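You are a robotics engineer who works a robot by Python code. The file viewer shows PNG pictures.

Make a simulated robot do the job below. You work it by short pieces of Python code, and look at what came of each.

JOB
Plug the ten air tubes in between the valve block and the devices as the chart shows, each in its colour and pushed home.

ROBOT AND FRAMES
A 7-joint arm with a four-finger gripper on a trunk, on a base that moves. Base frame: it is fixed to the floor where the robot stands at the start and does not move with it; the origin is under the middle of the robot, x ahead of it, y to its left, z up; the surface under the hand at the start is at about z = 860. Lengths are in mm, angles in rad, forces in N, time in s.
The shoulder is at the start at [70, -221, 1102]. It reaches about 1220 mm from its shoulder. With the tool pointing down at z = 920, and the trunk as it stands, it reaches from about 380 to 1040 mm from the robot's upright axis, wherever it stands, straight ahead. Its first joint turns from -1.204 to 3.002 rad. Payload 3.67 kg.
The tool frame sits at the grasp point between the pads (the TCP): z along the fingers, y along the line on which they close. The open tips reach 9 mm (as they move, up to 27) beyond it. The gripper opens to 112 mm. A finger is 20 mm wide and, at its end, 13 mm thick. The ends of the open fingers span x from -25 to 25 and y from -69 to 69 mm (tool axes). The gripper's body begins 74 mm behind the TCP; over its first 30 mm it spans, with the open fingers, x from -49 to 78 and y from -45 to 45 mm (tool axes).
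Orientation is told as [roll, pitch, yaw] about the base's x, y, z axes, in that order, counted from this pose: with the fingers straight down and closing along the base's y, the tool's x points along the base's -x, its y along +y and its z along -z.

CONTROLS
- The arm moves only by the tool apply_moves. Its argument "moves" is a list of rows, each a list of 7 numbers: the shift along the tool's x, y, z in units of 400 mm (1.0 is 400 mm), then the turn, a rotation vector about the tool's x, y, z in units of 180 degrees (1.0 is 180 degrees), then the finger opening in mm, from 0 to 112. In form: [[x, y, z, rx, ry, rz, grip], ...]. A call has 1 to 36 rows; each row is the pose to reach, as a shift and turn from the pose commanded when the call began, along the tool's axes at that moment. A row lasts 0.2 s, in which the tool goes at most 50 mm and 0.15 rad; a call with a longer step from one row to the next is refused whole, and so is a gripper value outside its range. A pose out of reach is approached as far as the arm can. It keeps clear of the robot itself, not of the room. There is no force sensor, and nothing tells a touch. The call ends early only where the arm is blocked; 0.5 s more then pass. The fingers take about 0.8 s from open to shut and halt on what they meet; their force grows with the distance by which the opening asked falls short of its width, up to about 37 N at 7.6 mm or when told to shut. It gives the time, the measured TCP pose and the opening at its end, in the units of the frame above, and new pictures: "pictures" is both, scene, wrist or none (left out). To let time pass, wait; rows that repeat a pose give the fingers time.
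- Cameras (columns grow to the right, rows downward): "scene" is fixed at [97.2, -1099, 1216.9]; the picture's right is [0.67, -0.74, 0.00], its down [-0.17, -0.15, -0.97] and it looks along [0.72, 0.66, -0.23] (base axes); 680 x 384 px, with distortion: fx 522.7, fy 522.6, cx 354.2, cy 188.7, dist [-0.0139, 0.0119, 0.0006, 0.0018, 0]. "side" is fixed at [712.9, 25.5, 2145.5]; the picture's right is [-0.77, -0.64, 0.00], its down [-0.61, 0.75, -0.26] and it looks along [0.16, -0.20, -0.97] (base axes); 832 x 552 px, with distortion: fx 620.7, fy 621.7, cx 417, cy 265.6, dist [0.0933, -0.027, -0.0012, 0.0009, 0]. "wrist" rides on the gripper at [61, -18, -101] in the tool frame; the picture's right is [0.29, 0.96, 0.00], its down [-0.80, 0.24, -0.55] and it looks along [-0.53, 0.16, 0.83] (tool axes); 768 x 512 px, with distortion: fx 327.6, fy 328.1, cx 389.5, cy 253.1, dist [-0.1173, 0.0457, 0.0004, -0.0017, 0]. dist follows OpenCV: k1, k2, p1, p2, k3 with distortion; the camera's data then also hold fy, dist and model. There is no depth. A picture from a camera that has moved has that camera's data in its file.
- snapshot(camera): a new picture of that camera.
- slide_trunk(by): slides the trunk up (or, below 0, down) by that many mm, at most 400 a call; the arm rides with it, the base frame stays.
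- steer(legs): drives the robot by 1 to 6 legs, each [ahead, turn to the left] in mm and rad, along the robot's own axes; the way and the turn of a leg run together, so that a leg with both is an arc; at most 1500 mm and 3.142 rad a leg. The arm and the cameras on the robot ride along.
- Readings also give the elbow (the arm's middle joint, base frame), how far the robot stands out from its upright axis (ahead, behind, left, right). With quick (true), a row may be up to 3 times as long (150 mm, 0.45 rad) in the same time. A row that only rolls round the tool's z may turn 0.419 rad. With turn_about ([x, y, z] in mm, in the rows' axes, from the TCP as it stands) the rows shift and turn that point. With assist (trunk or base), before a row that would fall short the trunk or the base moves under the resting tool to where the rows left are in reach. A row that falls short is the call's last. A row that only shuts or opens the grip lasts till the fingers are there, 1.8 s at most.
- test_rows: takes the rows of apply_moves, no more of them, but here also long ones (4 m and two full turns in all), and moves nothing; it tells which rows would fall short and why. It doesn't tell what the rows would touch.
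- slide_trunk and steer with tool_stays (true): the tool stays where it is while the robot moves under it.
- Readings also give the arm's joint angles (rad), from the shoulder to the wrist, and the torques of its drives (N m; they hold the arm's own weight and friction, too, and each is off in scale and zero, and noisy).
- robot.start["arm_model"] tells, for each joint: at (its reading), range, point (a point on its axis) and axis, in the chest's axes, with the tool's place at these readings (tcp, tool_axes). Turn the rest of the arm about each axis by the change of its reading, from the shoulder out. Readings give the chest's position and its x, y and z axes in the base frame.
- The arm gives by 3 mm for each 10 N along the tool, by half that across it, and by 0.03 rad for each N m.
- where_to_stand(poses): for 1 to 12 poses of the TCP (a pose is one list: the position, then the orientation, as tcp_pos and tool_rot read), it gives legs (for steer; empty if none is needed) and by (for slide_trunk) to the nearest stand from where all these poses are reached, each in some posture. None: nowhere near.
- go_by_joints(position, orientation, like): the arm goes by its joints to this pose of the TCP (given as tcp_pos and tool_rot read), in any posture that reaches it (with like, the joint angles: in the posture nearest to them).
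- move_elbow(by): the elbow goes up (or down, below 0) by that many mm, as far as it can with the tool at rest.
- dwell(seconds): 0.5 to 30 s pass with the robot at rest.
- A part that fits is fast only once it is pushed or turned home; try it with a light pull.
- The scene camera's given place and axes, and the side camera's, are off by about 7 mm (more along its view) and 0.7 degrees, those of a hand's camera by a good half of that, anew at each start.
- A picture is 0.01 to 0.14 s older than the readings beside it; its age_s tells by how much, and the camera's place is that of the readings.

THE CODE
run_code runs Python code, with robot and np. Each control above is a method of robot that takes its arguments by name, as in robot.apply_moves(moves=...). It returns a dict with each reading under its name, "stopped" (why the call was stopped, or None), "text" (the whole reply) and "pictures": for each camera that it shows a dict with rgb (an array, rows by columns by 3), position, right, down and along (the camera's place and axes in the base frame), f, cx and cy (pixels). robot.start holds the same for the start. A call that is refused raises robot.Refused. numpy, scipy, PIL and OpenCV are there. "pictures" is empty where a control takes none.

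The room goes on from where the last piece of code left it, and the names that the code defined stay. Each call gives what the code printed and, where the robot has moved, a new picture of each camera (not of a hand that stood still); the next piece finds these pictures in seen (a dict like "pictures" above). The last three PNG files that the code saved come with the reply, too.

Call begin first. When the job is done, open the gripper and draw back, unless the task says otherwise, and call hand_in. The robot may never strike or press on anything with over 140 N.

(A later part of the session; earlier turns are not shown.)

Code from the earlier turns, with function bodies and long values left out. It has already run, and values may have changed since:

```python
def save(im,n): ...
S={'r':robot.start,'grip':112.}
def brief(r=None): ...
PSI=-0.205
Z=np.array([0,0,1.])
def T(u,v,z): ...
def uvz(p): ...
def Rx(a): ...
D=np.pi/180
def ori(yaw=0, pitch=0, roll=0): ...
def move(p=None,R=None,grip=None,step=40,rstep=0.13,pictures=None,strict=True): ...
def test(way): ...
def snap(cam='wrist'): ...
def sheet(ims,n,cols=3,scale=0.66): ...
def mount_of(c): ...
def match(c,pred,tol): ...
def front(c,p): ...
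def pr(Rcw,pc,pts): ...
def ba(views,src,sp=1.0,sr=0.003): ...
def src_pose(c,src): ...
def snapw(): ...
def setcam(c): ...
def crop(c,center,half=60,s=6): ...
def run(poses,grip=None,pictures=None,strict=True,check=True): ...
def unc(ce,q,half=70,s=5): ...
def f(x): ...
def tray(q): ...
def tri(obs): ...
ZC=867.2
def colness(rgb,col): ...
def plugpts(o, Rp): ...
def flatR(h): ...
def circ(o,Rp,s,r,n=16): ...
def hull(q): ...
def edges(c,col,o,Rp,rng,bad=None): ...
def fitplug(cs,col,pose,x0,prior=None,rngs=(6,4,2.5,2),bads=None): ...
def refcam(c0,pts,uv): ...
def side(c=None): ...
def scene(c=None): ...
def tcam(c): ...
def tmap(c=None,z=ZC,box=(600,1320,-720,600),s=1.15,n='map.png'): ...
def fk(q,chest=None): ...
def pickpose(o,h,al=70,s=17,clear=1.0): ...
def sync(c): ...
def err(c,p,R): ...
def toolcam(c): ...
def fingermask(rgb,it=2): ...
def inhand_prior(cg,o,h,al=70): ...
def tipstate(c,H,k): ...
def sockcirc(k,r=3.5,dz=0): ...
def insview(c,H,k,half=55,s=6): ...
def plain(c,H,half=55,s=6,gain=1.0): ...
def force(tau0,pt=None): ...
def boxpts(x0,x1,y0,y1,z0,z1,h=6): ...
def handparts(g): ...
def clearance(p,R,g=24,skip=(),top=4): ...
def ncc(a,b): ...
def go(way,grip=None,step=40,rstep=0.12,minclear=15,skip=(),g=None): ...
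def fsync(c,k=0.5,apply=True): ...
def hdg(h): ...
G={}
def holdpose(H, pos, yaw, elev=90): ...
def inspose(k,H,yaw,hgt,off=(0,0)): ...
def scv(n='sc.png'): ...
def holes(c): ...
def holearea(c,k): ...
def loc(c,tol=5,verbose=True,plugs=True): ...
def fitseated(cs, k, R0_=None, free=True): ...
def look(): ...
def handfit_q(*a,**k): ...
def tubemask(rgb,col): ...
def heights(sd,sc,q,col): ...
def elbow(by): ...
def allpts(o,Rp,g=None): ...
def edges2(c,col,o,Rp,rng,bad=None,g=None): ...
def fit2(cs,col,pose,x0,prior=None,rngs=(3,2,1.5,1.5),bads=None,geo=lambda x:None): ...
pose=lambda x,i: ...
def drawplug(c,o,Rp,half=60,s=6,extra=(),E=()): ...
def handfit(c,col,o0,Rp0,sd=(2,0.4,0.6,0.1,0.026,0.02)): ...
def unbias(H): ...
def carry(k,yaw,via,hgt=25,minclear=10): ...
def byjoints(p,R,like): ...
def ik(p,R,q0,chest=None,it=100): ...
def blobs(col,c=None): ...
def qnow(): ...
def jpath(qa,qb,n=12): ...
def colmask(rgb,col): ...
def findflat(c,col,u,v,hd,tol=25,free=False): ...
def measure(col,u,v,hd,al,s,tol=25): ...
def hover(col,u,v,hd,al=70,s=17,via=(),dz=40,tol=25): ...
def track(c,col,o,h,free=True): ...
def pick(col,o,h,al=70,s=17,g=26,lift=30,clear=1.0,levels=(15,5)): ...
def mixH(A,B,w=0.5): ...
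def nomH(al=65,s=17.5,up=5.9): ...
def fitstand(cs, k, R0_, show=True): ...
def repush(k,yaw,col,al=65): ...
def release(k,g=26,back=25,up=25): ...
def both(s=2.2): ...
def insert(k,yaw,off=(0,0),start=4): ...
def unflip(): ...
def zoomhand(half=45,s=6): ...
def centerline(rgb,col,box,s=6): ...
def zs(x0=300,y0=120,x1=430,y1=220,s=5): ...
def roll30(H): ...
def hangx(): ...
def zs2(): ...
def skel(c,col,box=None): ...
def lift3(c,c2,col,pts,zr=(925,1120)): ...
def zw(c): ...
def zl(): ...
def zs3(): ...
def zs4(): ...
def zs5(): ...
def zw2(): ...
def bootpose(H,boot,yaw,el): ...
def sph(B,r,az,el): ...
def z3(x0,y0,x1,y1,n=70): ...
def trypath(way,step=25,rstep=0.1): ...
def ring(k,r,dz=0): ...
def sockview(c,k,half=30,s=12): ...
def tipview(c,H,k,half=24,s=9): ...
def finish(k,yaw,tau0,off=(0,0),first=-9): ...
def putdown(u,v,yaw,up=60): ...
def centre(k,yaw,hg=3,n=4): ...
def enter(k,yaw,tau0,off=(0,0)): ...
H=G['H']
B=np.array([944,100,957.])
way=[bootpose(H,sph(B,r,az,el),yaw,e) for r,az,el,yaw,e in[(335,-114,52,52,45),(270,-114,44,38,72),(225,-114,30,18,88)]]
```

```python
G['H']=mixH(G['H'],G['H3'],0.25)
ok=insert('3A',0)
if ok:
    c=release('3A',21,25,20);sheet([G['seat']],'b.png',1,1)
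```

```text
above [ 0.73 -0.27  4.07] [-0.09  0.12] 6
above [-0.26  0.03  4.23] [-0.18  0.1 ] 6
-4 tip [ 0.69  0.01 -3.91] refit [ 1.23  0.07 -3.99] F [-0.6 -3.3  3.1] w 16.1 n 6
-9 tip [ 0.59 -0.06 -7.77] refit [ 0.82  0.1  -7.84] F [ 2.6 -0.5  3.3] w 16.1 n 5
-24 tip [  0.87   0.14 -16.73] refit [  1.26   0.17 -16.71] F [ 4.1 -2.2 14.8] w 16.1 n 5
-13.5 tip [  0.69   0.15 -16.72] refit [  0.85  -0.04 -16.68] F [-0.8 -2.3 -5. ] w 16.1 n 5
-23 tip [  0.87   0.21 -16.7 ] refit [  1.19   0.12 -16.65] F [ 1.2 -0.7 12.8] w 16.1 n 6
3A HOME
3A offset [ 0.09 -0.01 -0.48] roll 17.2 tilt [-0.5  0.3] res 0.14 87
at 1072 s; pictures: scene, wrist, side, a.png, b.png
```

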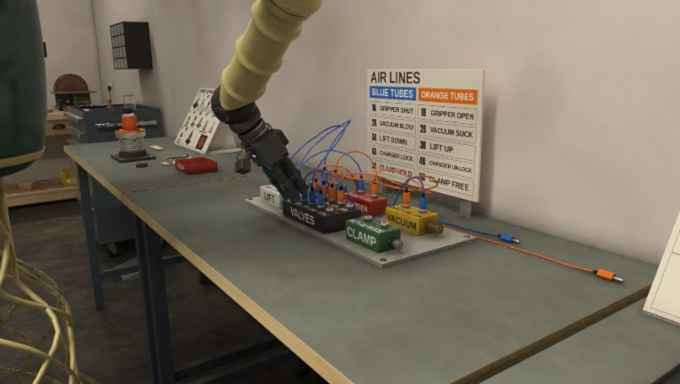

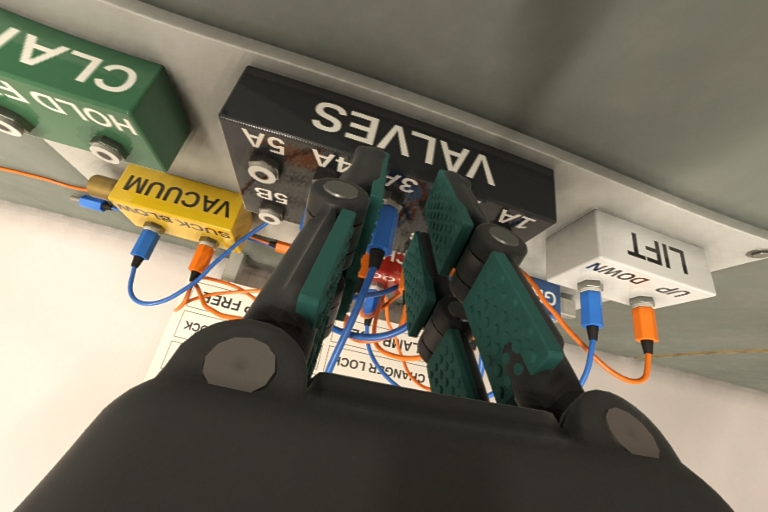

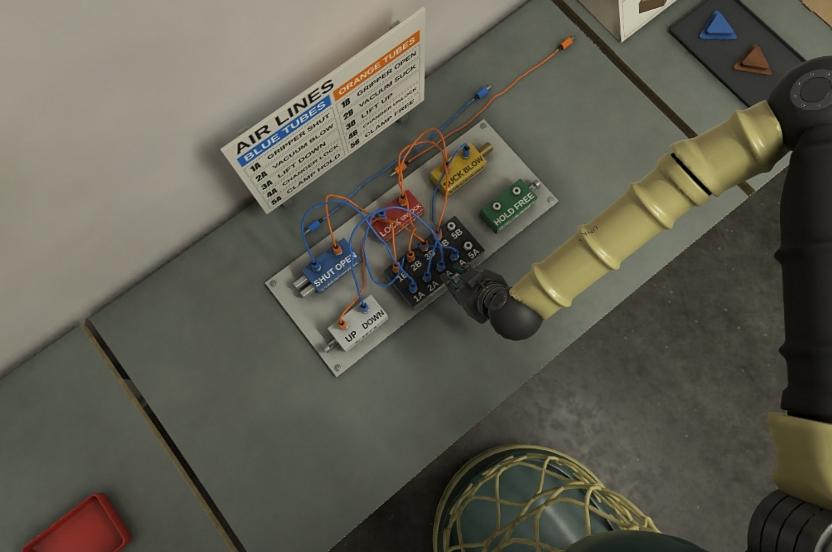

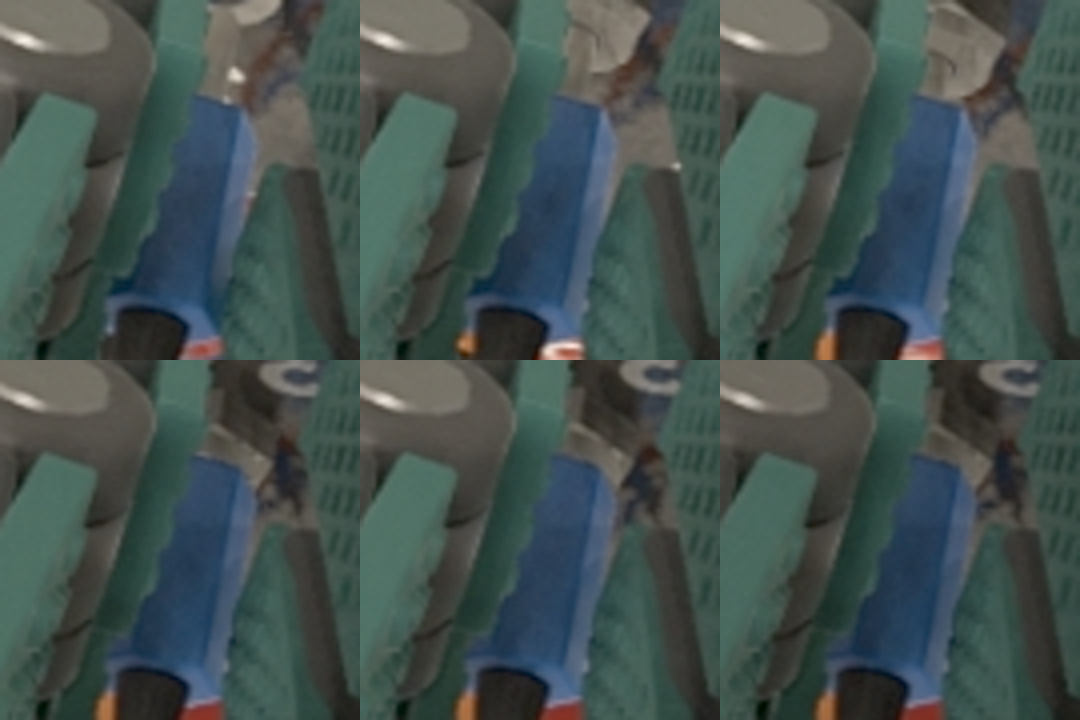

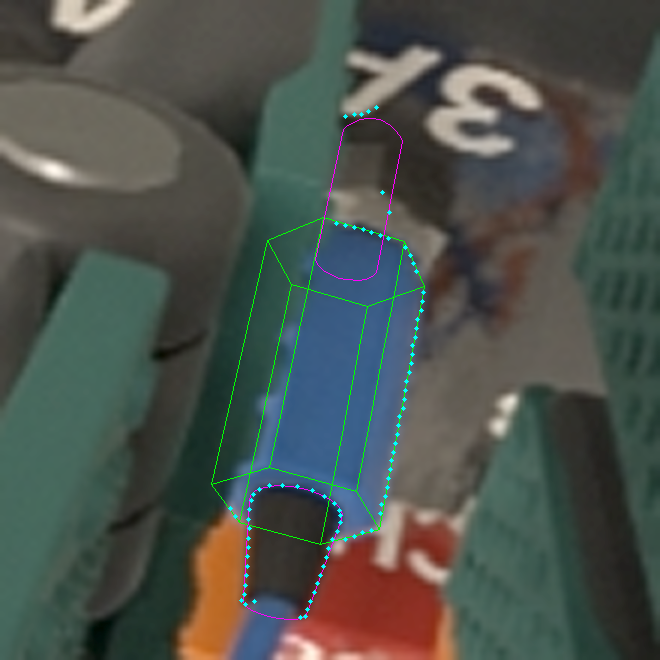

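```python
move(S['p']+G['x']*50+20*Z,step=15)
go([(T(780,-200,1080),ori(10,-10))],grip=44);brief()
for k,yaws in(('5B',(-20,-10,0,10,20)),('FREE',(0,20,40,60,80)),('5A',(-20,-10,0,10)),('HOLD',(-20,0,20))):
  for al,s in((68,17.5),(65,18),(62,18.5),(58,19)):
    H=nomH(al,s);print(k,al,[(yaw,clearance(*inspose(k,H,yaw,-16),16,skip=[k],top=1)[0][::2]) for yaw in yaws])
save(both(),'x.png')
```

```text
t 1075.1 tcp [721.3, -354.0, 1078.8] rot [-0.003, -0.182, -0.026] g 43.9 q [2.332, 1.152, 0.51, 2.367, -1.777, -1.023, 0.974] stopped None
5B 68 [(-20, (-1.5, '4A')), (-10, (-1.8, '4A')), (0, (2.8, '4A')), (10, (3.1, '5A')), (20, (0.7, '5A'))]
5B 65 [(-20, (-2.3, '4A')), (-10, (-2.0, '4A')), (0, (-0.1, '4A')), (10, (2.3, '4A')), (20, (0.3, '5A'))]
5B 62 [(-20, (-4.4, '4A')), (-10, (-3.1, '4A')), (0, (-1.0, '4A')), (10, (0.7, '4A')), (20, (1.0, '5A'))]
5B 58 [(-20, (-6.3, '4A')), (-10, (-5.5, '4A')), (0, (-4.2, '4A')), (10, (0.0, '4A')), (20, (0.4, '5A'))]
FREE 68 [(0, (7.3, 'clamp')), (20, (6.8, 'clamp')), (40, (6.8, 'clamp')), (60, (6.8, 'clamp')), (80, (10.0, 'clamp'))]
FREE 65 [(0, (5.2, 'clamp')), (20, (4.9, 'clamp')), (40, (4.9, 'clamp')), (60, (4.9, 'clamp')), (80, (8.0, 'clamp'))]
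FREE 62 [(0, (3.1, 'clamp')), (20, (3.1, 'clamp')), (40, (3.1, 'clamp')), (60, (3.1, 'clamp')), (80, (6.1, 'clamp'))]
FREE 58 [(0, (0.6, 'clamp')), (20, (0.6, 'clamp')), (40, (0.6, 'clamp')), (60, (0.6, 'clamp')), (80, (3.3, 'clamp'))]
5A 68 [(-20, (2.7, '4A')), (-10, (5.2, '4A')), (0, (6.9, '4A')), (10, (6.2, '4A'))]
5A 65 [(-20, (2.7, '4A')), (-10, (5.2, '4A')), (0, (6.9, '4A')), (10, (6.2, '4A'))]
5A 62 [(-20, (2.7, '4A')), (-10, (5.2, '4A')), (0, (6.9, '4A')), (10, (6.2, '4A'))]
5A 58 [(-20, (2.2, 'valve')), (-10, (4.8, 'valve')), (0, (6.8, 'valve')), (10, (5.3, 'valve'))]
HOLD 68 [(-20, (6.9, 'clamp')), (0, (7.3, 'clamp')), (20, (6.9, 'clamp'))]
HOLD 65 [(-20, (5.0, 'clamp')), (0, (5.2, 'clamp')), (20, (5.0, 'clamp'))]
HOLD 62 [(-20, (3.2, 'clamp')), (0, (3.2, 'clamp')), (20, (3.2, 'clamp'))]
HOLD 58 [(-20, (0.7, 'clamp')), (0, (0.7, 'clamp')), (20, (0.7, 'clamp'))]
at 1075 s; pictures: scene, wrist, side, x.png
```

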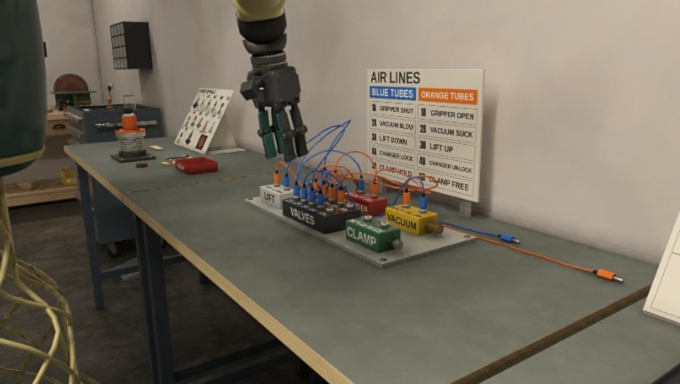

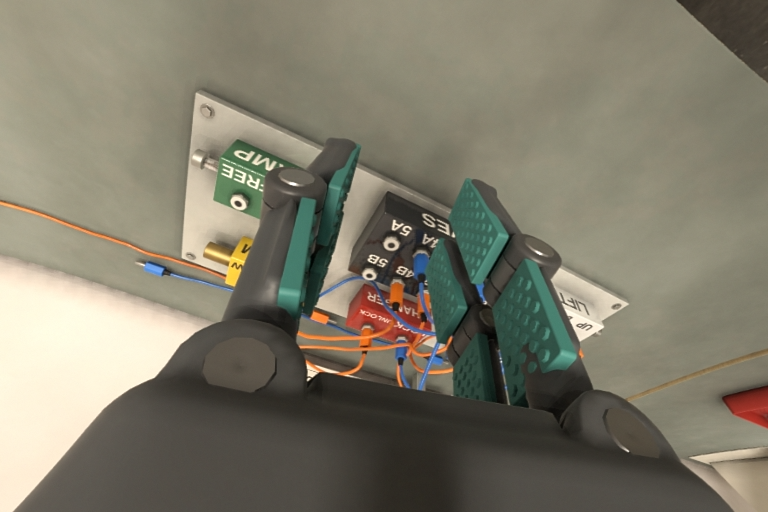

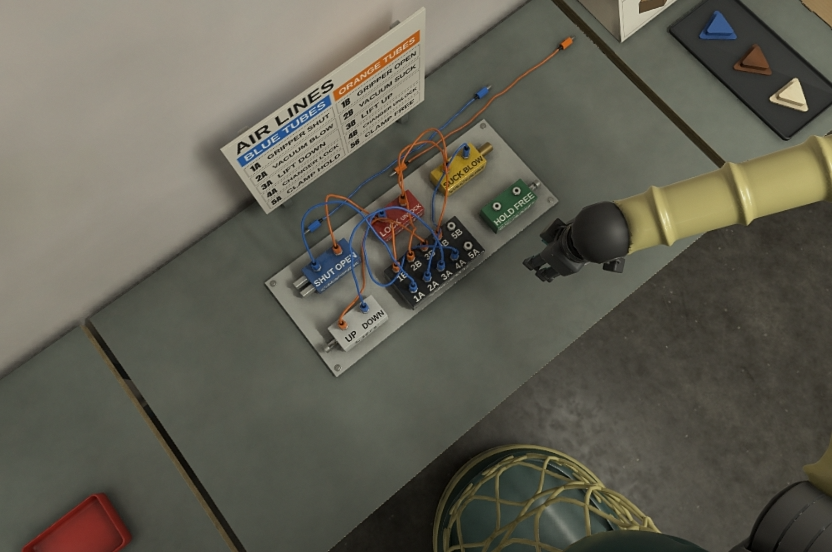

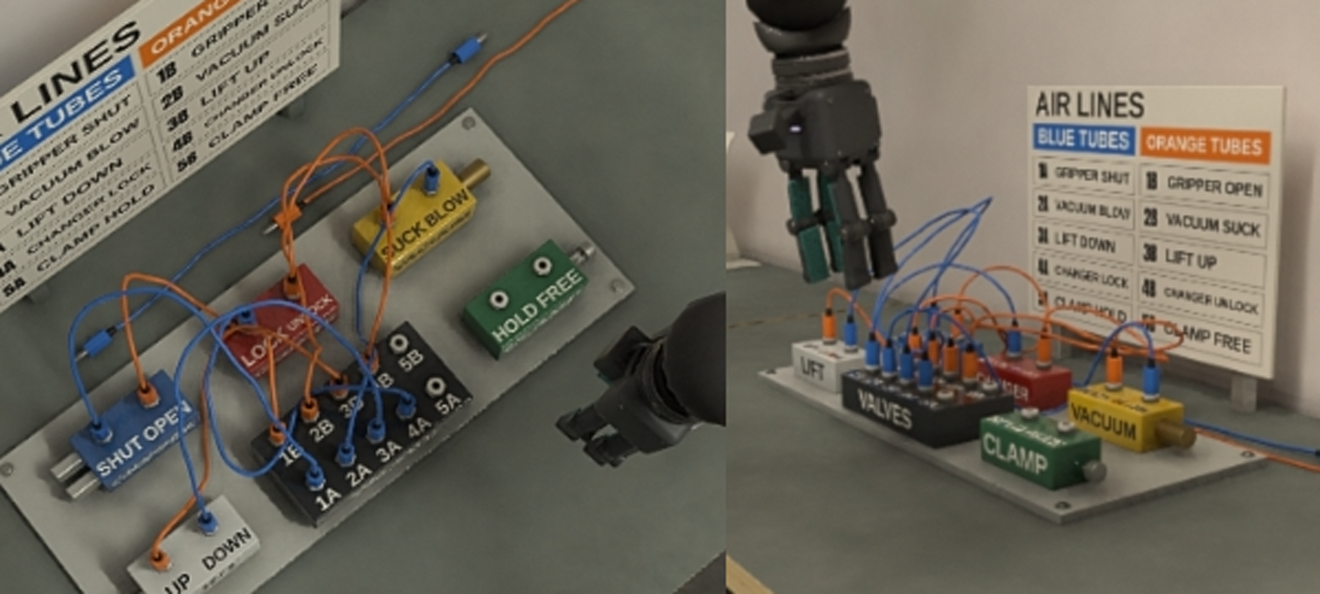

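```python
H=nomH(68,17.5)
for yaw in(5,8,12,30,45,60): print(yaw,clearance(*inspose('5B',H,yaw,-16),16,skip=['5B'],top=4))
hd=-82;o_=T(1148,-643,ZC)+13*flatR(PSI+hd*D)[:,0];p,R=pickpose(o_,PSI+hd*D,68,17.5);print(clearance(p,R,26,skip=[('finger','table')]))
way=[(T(900,-480,1120),ori(70,10)),(T(1080,-600,1080),ori(98,45)),(p+[0,0,110],R),(p+[0,0,45],R)]
print(trypath(way))
o,h=hover('o',1148,-643,-82,68,17.5,via=way[:2],dz=45)
```

```text
5 [(2.8, 'knuckle', '4A'), (3.9, 'finger', '5A'), (6.5, 'finger', '4B'), (6.9, 'finger', 'valve')]
8 [(3.2, 'knuckle', '4A'), (3.3, 'finger', '5A'), (6.3, 'finger', '4B'), (6.9, 'finger', 'valve')]
12 [(2.6, 'finger', '5A'), (5.4, 'knuckle', '4A'), (6.2, 'finger', '4B'), (6.9, 'finger', 'valve')]
30 [(0.3, 'finger', '5A'), (6.8, 'finger', '4B'), (6.9, 'finger', 'valve'), (17.7, 'knuckle', '4A')]
45 [(6.2, 'finger', '5A'), (6.9, 'finger', 'valve'), (9.4, 'finger', '4B'), (24.6, 'knuckle', '4A')]
60 [(8.6, 'finger', 'valve'), (14.5, 'finger', '4B'), (15.3, 'finger', '5A'), (29.4, 'finger', 'clamp')]
[(17.1, 'knuckle', 'table'), (20.1, 'body', 'table'), (52.2, 'flange', 'table'), (69.7, 'wrist', 'table')]
every row is in reach
t 1080.7 tcp [996.1, -844.5, 937.7] rot [-0.003, 1.188, 1.51] g 43.9 q [1.611, 0.536, 0.326, 0.909, -1.998, -1.108, -0.84] stopped None
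elbow [ 767. -353. 1346.]
plug front [1147.8 -653.3  867.2] heading -89.9 res 0.11 114
  free fit: shift [-0.  -0.1 -0.2] yaw,pitch,roll [ 0.   0.2 -0.2] res 0.11
clear [(17.1, 'knuckle', 'table'), (20.1, 'body', 'table'), (52.2, 'flange', 'table')]
at 1081 s; pictures: scene, wrist, side, a.png
```

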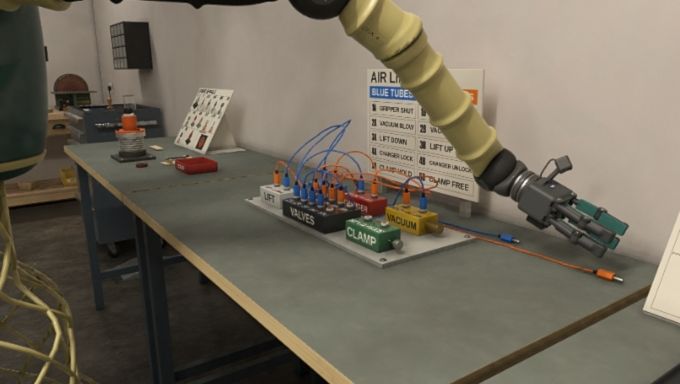

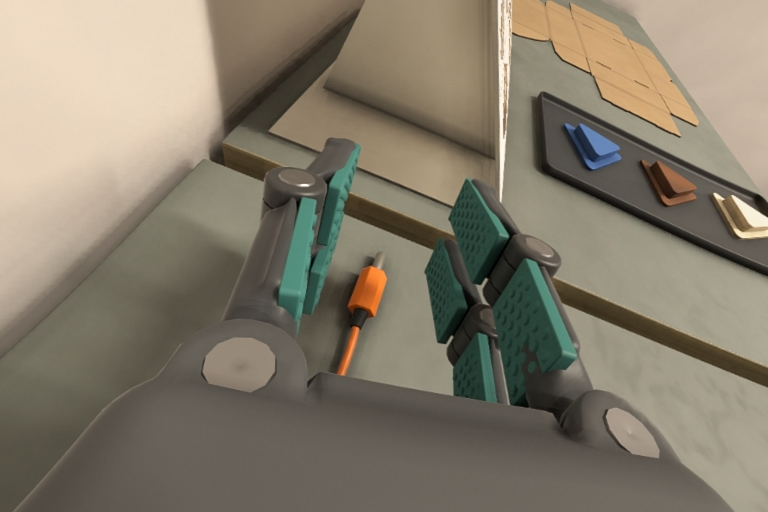

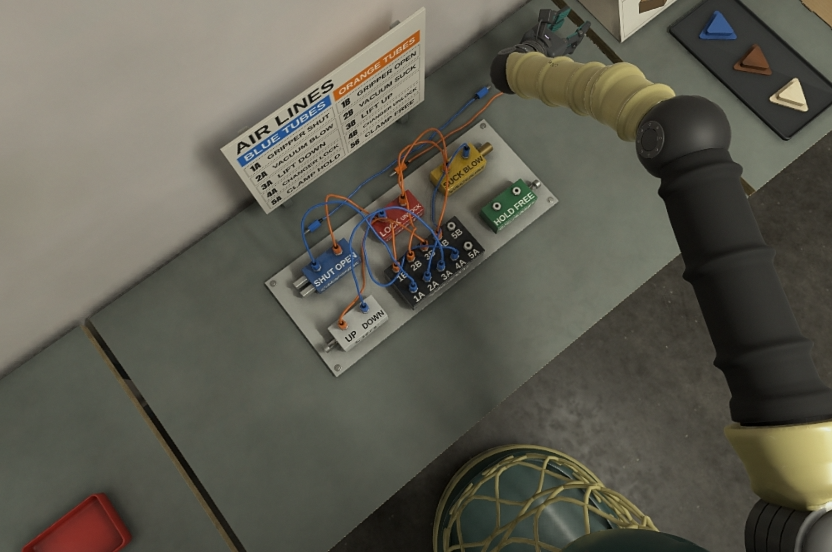

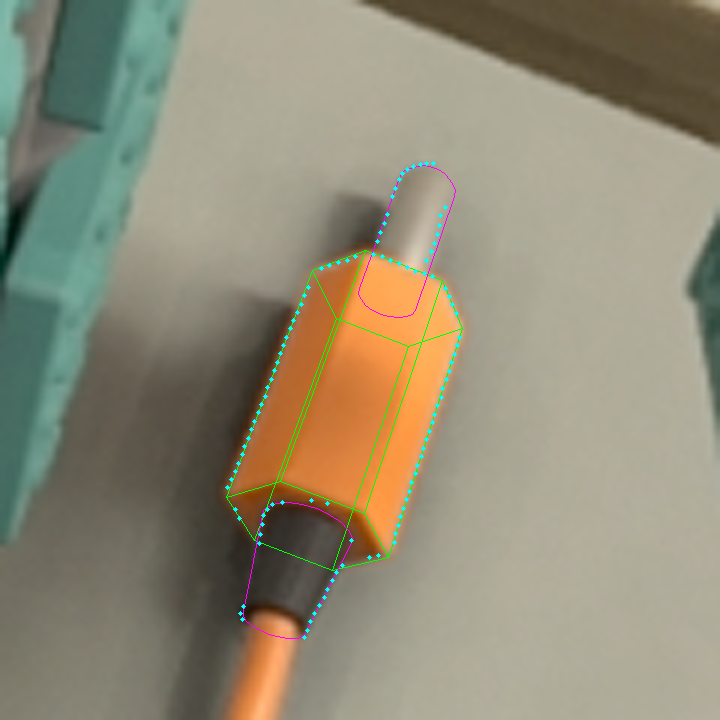

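```python
pick('o',o,h,68,17.5,g=26,lift=18,levels=(18,6))
G['H']=mixH(G['H'],G['H0'],0.5);H=G['H']
way=[holdpose(H,T(*w[:3]),*w[3:]) for w in [(1090,-645,888,72,5),(1000,-640,890,48,10),(880,-635,890,28,15),(760,-620,892,15,20)]]
print(trypath(way));go(way,step=15,rstep=0.06,minclear=8);brief();print('elbow',uvz(S['r']['elbow']).round())
scv()
```

```text
plug front [1148.1 -653.5  867.2] heading -90.0 res 0.20 n 124 | free dz 0.8 ypr [-0.  -0.5 -1.9] res 0.12
 err (array([1.62, 1.12, 2.43]), array([ 0.005 , -0.0014,  0.0002]))
plug front [1147.8 -653.6  867.2] heading -90.0 res 0.15 n 127 | free dz 0.4 ypr [ 0.1 -0.7 -1.4] res 0.11
 err (array([0.34, 1.13, 1.46]), array([-0.0012, -0.0005, -0.0022]))
 err (array([ 0.51,  0.31, -0.28]), array([-0.0012, -0.    , -0.0039])) F [-0.2  0.1  0.5]
plug front [1147.8 -653.1  867.2] heading -90.0 res 0.11 n 120 | free dz -0.0 ypr [-0.  -0.5 -1.7] res 0.13
width 16.0
width 16.0
hand: shift [ 0.19 -0.27 -0.07] turn deg [-2.7 -0.9 -0.4] res 0.13 96 tip [-6.49  0.53 53.98]
every row is in reach
t 1092.8 tcp [638.1, -758.8, 927.8] rot [-0.005, 0.83, 0.053] g 16.0 q [1.785, 1.091, 0.572, 1.33, -1.36, -1.649, -0.154] stopped None
elbow [ 573. -553. 1393.]
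at 1093 s; pictures: scene, wrist, side, a.png, sc.png
```

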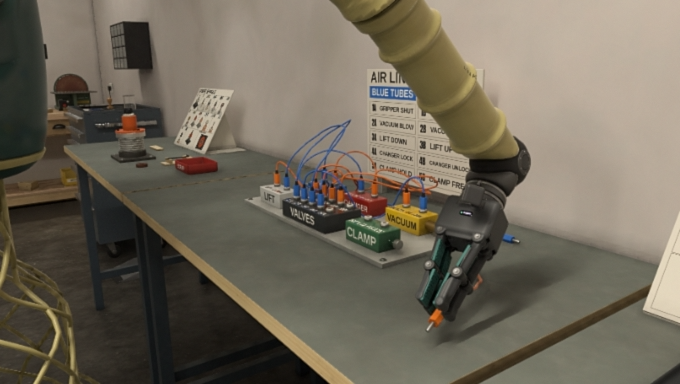

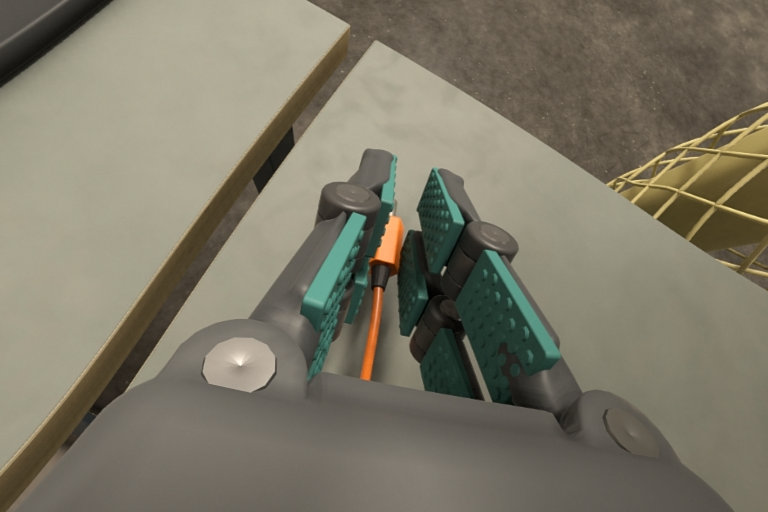

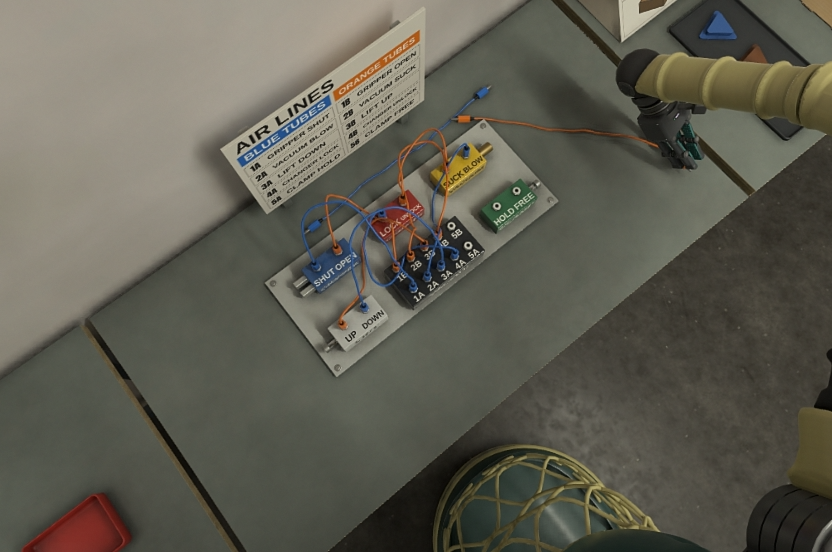

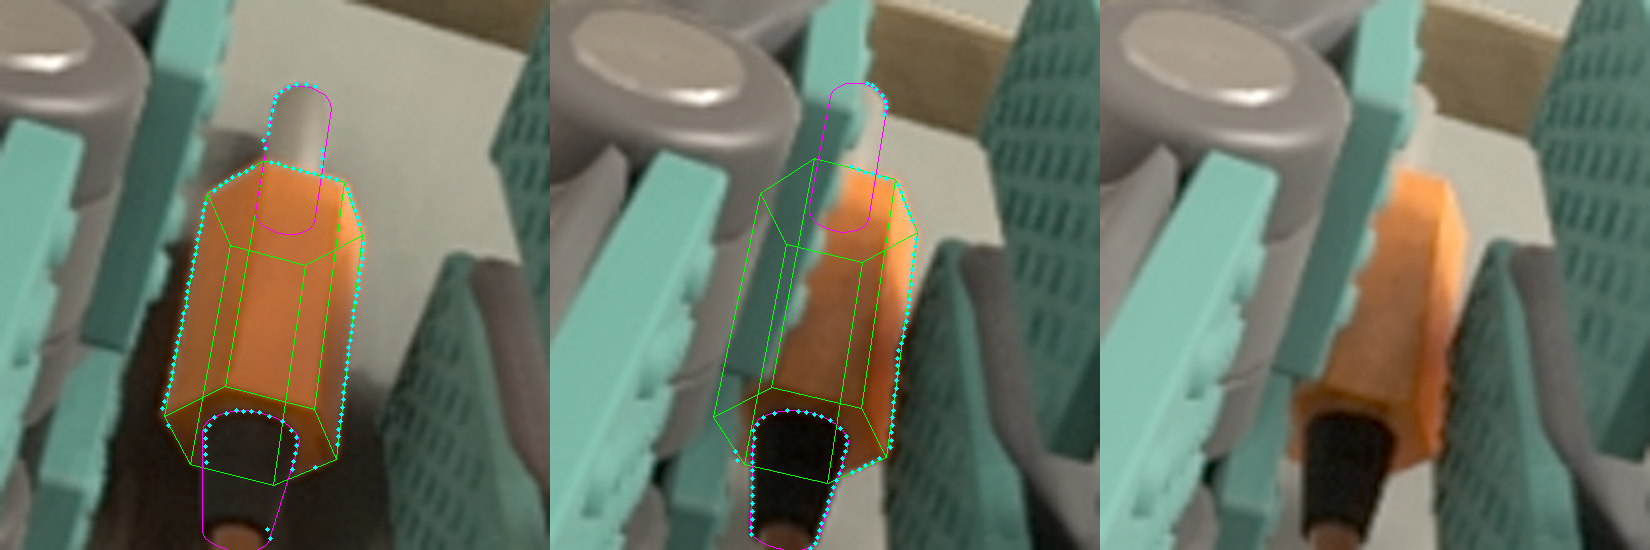

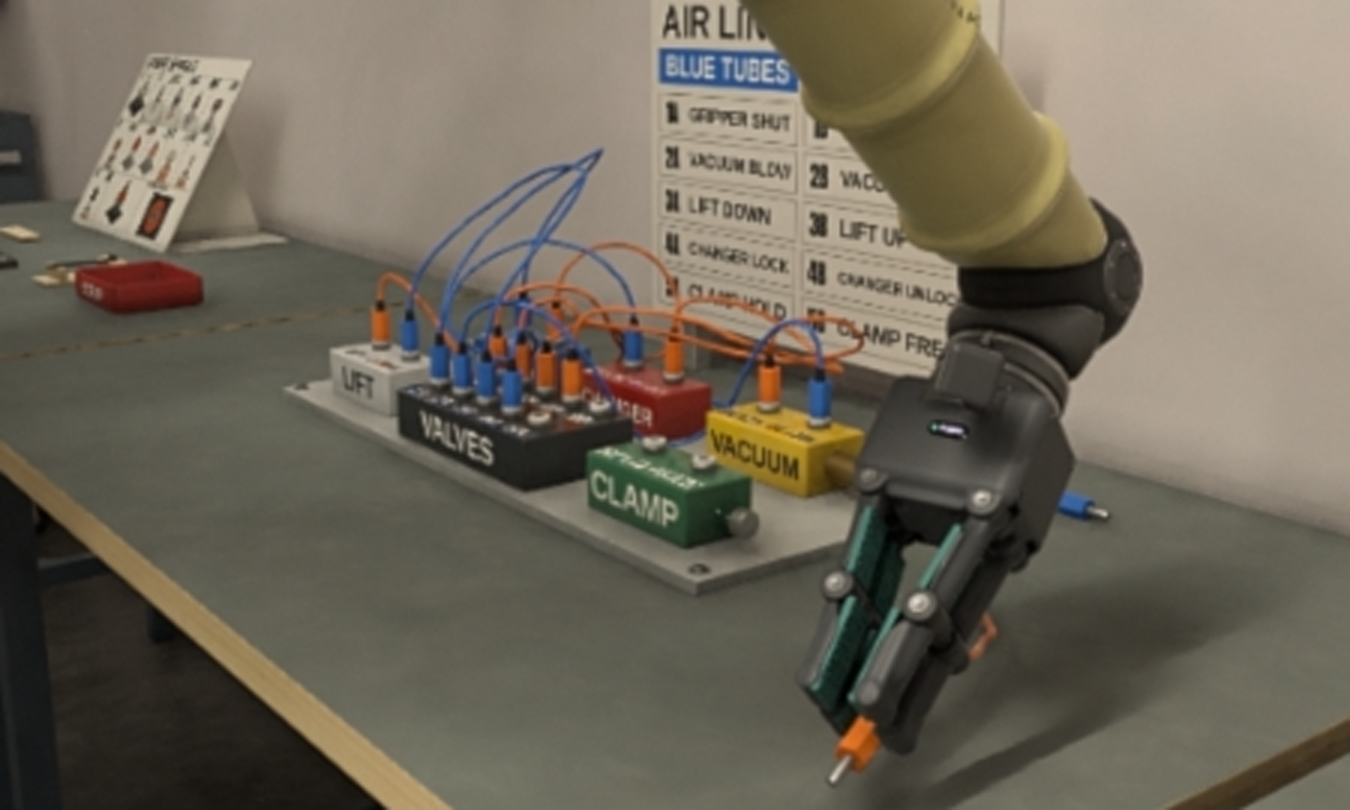

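```python
way=[holdpose(H,T(*w[:3]),*w[3:]) for w in [(670,-640,885,20,15),(655,-560,885,8,15),(660,-430,885,-10,15),(670,-280,885,-32,15)]]
print(trypath(way));go(way,step=15,rstep=0.06,minclear=8);brief();print('elbow',uvz(S['r']['elbow']).round())
scv()
```

```text
every row is in reach
t 1100.3 tcp [613.4, -426.5, 916.0] rot [-0.004, 0.919, -0.768] g 16.0 q [1.733, 1.169, 0.667, 1.803, -0.833, -1.36, 0.785] stopped None
elbow [ 538. -571. 1380.]
at 1100 s; pictures: scene, wrist, side, sc.png
```

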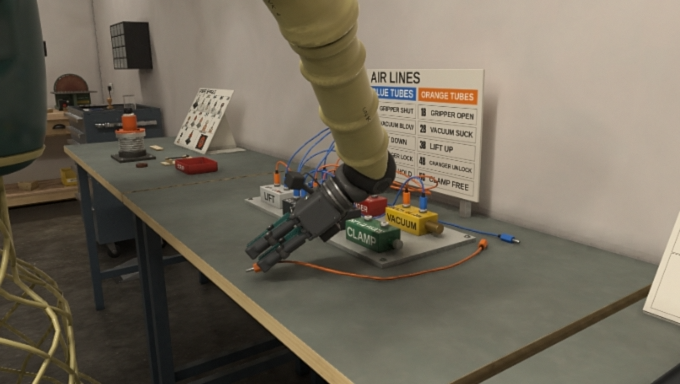

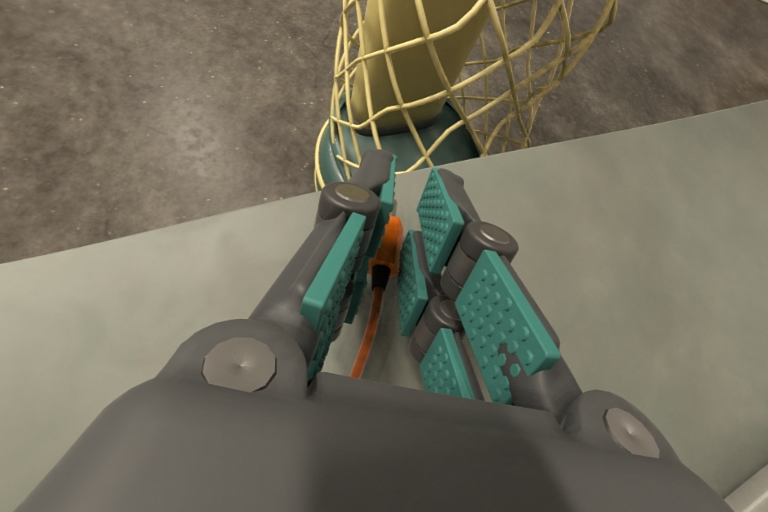

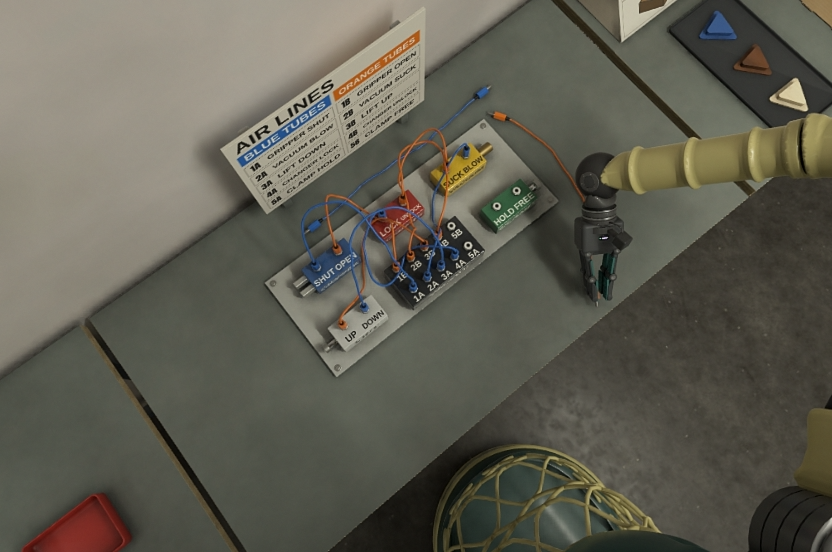

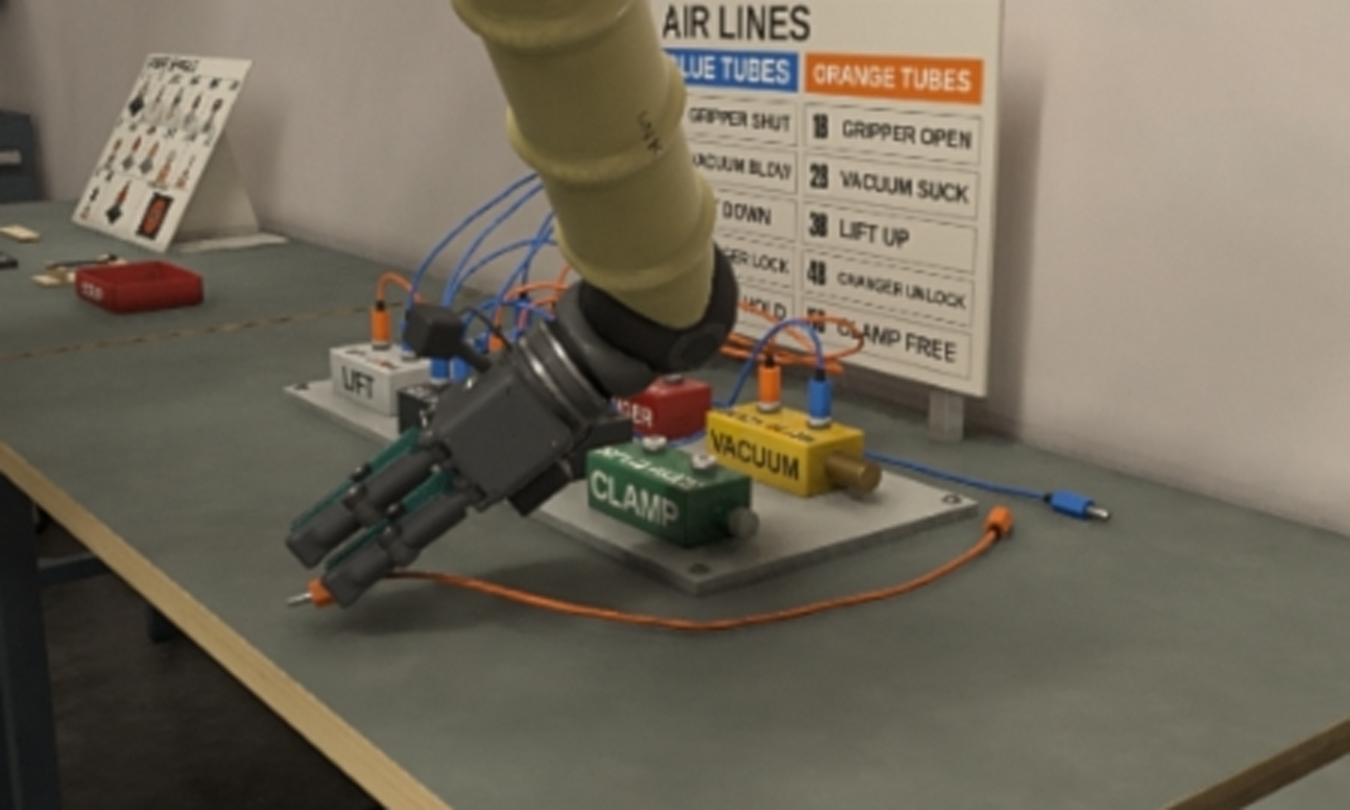

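```python
way=[holdpose(H,T(*w[:3]),*w[3:]) for w in [(672,-150,885,-45,18),(675,0,888,-58,25),(680,130,890,-65,30)]]
print(trypath(way));go(way,step=15,rstep=0.06,minclear=8);brief();print('elbow',uvz(S['r']['elbow']).round())
scv()
```

```text
every row is in reach
t 1106.7 tcp [693.6, -24.3, 926.2] rot [0.005, 0.657, -1.336] g 16.0 q [1.843, 0.454, 0.557, 2.204, -0.934, -0.141, 1.955] stopped None
elbow [ 779. -310. 1472.]
at 1107 s; pictures: scene, wrist, side, sc.png
```

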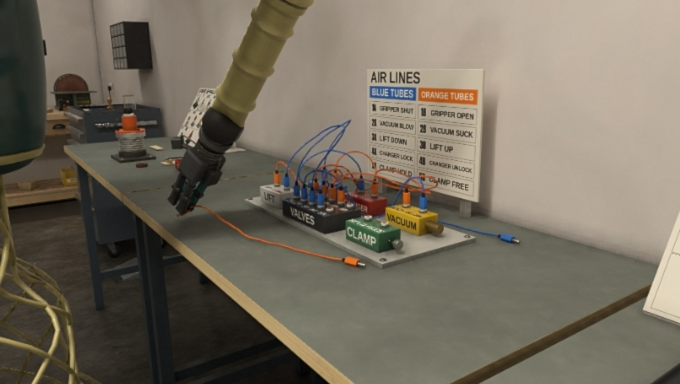

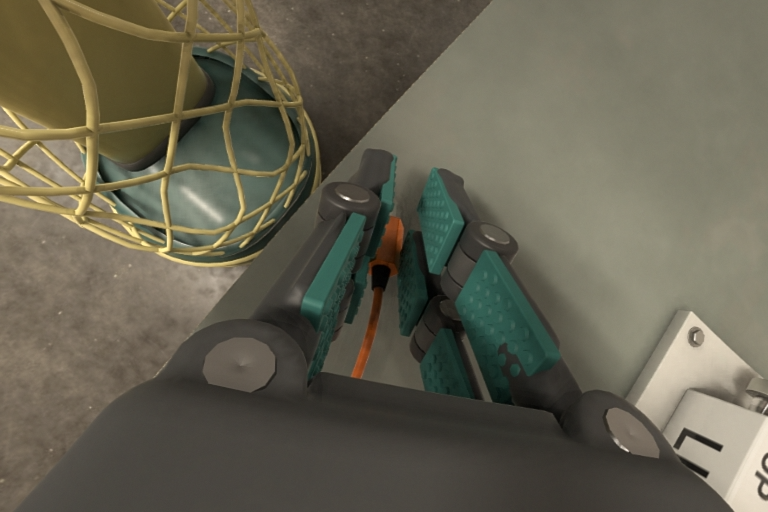

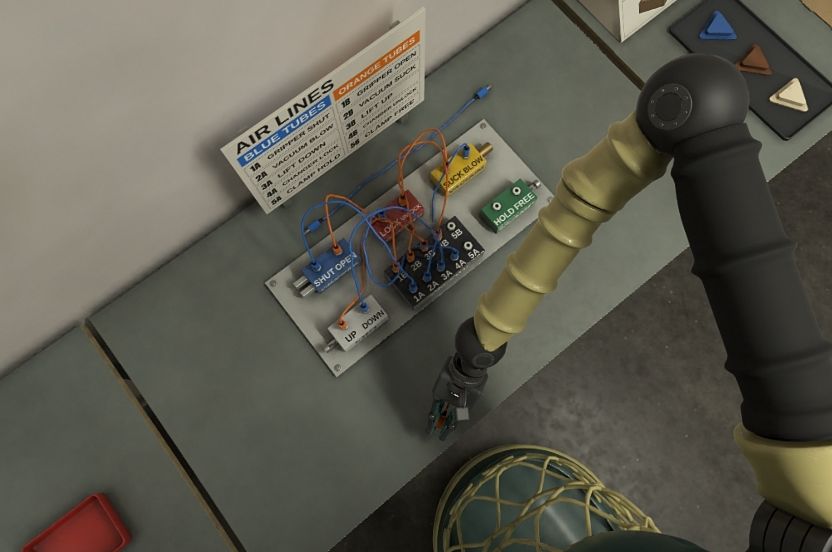

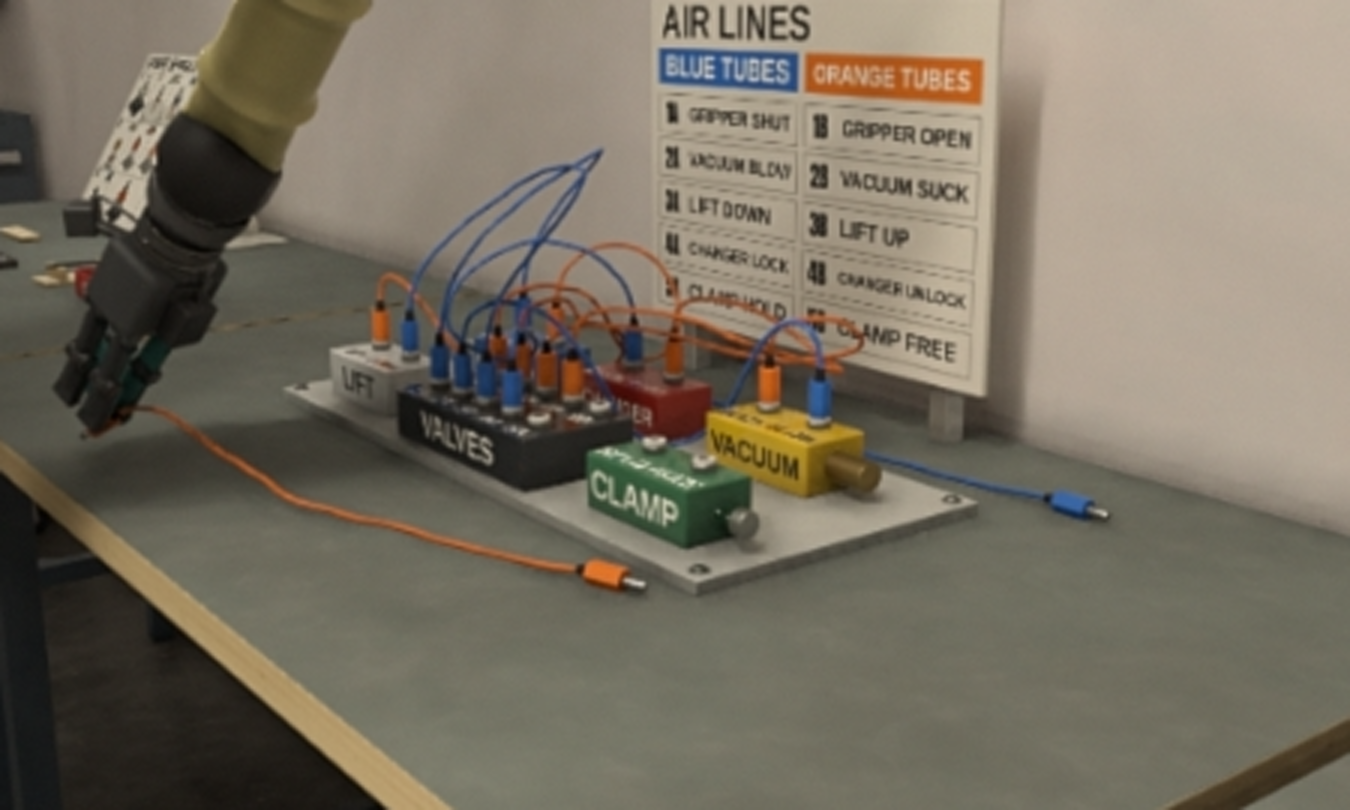

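```python
go([holdpose(H,T(685,150,882),-62,0)],step=10,rstep=0.06,minclear=5);brief();fsync(look(),0.7)
putdown(685,152,-62,up=70);brief()
way=[(T(720,50,1080),ori(-40,20)),(T(740,-200,1080),ori(40,10)),(T(790,-300,1060),ori(105,20))]
print(trypath(way));go(way,grip=44);brief();print('elbow',uvz(S['r']['elbow']).round());blobs('o')
```

```text
t 1109.0 tcp [708.9, -21.5, 905.7] rot [0.002, 1.178, -1.287] g 16.0 q [1.21, 0.822, 1.189, 1.965, -0.579, -0.661, 1.307] stopped None
[(1.9, 'finger', 'table'), (18.4, 'knuckle', 'table')]
t 1112.2 tcp [710.0, -21.9, 964.2] rot [0.002, 1.175, -1.287] g 29.5 q [1.292, 0.853, 1.196, 2.047, -0.588, -0.661, 1.396] stopped None
every row is in reach
t 1119.1 tcp [712.7, -454.9, 1060.9] rot [0.006, 0.349, 1.63] g 43.6 q [2.232, 1.145, 0.541, 2.272, -1.89, -1.347, -0.73] stopped None
elbow [ 514. -565. 1493.]
o [1179. -204.] axis 84 353
o [1178. -222.] axis 85 298
o [1159. -163.] axis 132 307
o [1131. -140.] axis 143 734
o [1112. -251.] axis 150 635
o [1090. -233.] axis 16 521
o [1090.   64.] axis 84 295
o [1060. -213.] axis 126 322
o [1049.  -99.] axis 159 431
o [1019.  -83.] axis 151 315
o [980. -47.] axis 69 287
o [966. 151.] axis 113 189
o [954. 154.] axis 77 213
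o [ 841. -322.] axis 107 952
o [691. 139.] axis 116 918
at 1119 s; pictures: scene, wrist, side
```

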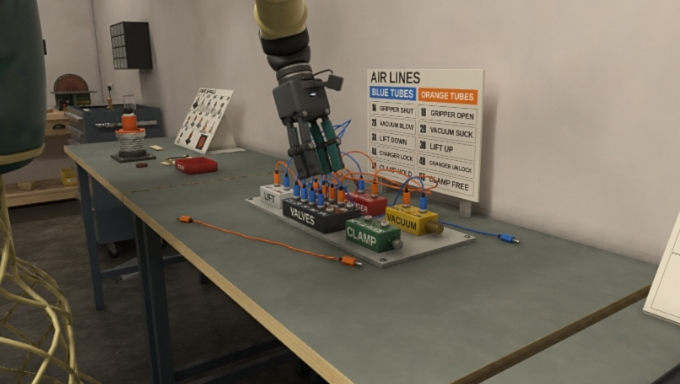

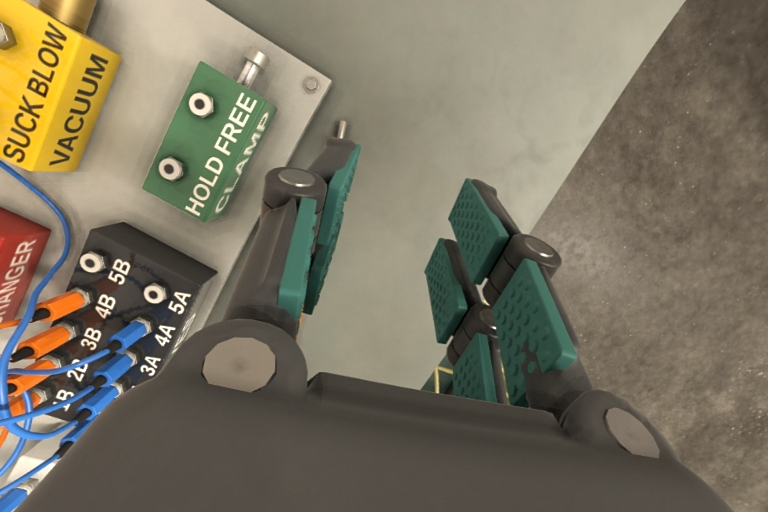

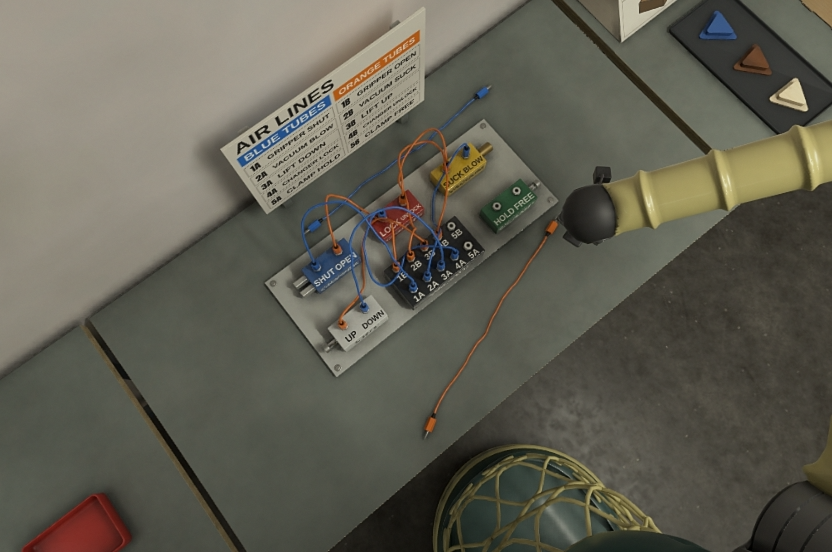

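```python
o,h=hover('o',841,-322,-73,50,19,dz=45)
assert clearance(*pickpose(o,h,50,19),26,skip=[('finger','table')],top=1)[0][0]>4
pick('o',o,h,50,19,g=26,lift=18,levels=(18,6))
G['H']=mixH(G['H'],G['H0'],0.5);H=G['H']
way=[holdpose(H,T(*w[:3]),*w[3:]) for w in [(810,-400,886,85,0),(750,-490,884,68,0),(690,-575,878,60,0)]]
go(way,step=15,rstep=0.06,minclear=5);brief();fsync(look(),0.7)
putdown(688,-577,60,up=70)
go([(T(740,-400,1080),ori(20,15))],grip=44);blobs('o');scv()
```

```text
t 1121.0 tcp [757.4, -480.2, 941.4] rot [0.002, 0.878, 1.664] g 43.6 q [1.874, 0.75, 0.475, 2.103, -2.248, -1.524, -0.314] stopped None
elbow [ 694. -440. 1458.]
plug front [ 843.9 -332.3  867.2] heading -71.4 res 0.17 143
  free fit: shift [ 0.  -0.  -0.1] yaw,pitch,roll [-0.   0.1 -4.9] res 0.14
clear [(13.0, 'finger', 'plate'), (25.9, 'knuckle', 'plate'), (29.5, 'knuckle', 'table')]
plug front [ 844.3 -332.3  867.2] heading -71.3 res 0.14 n 159 | free dz -0.3 ypr [ 0.1 -0.9 -4. ] res 0.14
 err (array([ 0.63, -0.36,  0.84]), array([ 0.0062, -0.0008,  0.0013]))
plug front [ 845.  -332.3  867.2] heading -71.4 res 0.17 n 157 | free dz -0.5 ypr [-0.   0.3 -3.7] res 0.14
 err (array([ 0.03,  0.73, -1.76]), array([ 0.0068,  0.0003, -0.0018]))
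 err (array([-0.69,  1.38,  0.29]), array([-0.0056,  0.0007,  0.0002])) F [0.7 2.  0.3]
plug front [ 844.7 -333.   867.2] heading -71.6 res 0.14 n 140 | free dz -0.2 ypr [ 0.1 -0.4 -2.3] res 0.13
width 16.3
width 16.3
hand: shift [-0.28 -0.24 -0.41] turn deg [-0.5 -1.1 -1.3] res 0.18 107 tip [ 2.49  1.03 49.22]
t 1129.8 tcp [574.7, -686.3, 908.7] rot [-0.001, 0.879, 0.84] g 16.3 q [1.97, 1.187, 0.36, 1.894, -1.99, -1.576, -0.237] stopped None
[(2.4, 'finger', 'table'), (31.0, 'knuckle', 'table')]
o [1179. -204.] axis 89 395
o [1178. -222.] axis 86 354
o [1159. -163.] axis 132 361
o [1132. -141.] axis 140 689
o [1112. -251.] axis 149 779
o [1091. -233.] axis 14 550
o [1090.   64.] axis 94 302
o [1060. -215.] axis 121 184
o [1047.  -99.] axis 159 529
o [1019.  -83.] axis 149 312
o [980. -46.] axis 36 226
o [966. 151.] axis 113 189
o [954. 154.] axis 76 210
o [749. -93.] axis 94 993
o [ 693. -569.] axis 69 999
at 1135 s; pictures: scene, wrist, side, a.png, sc.png
```

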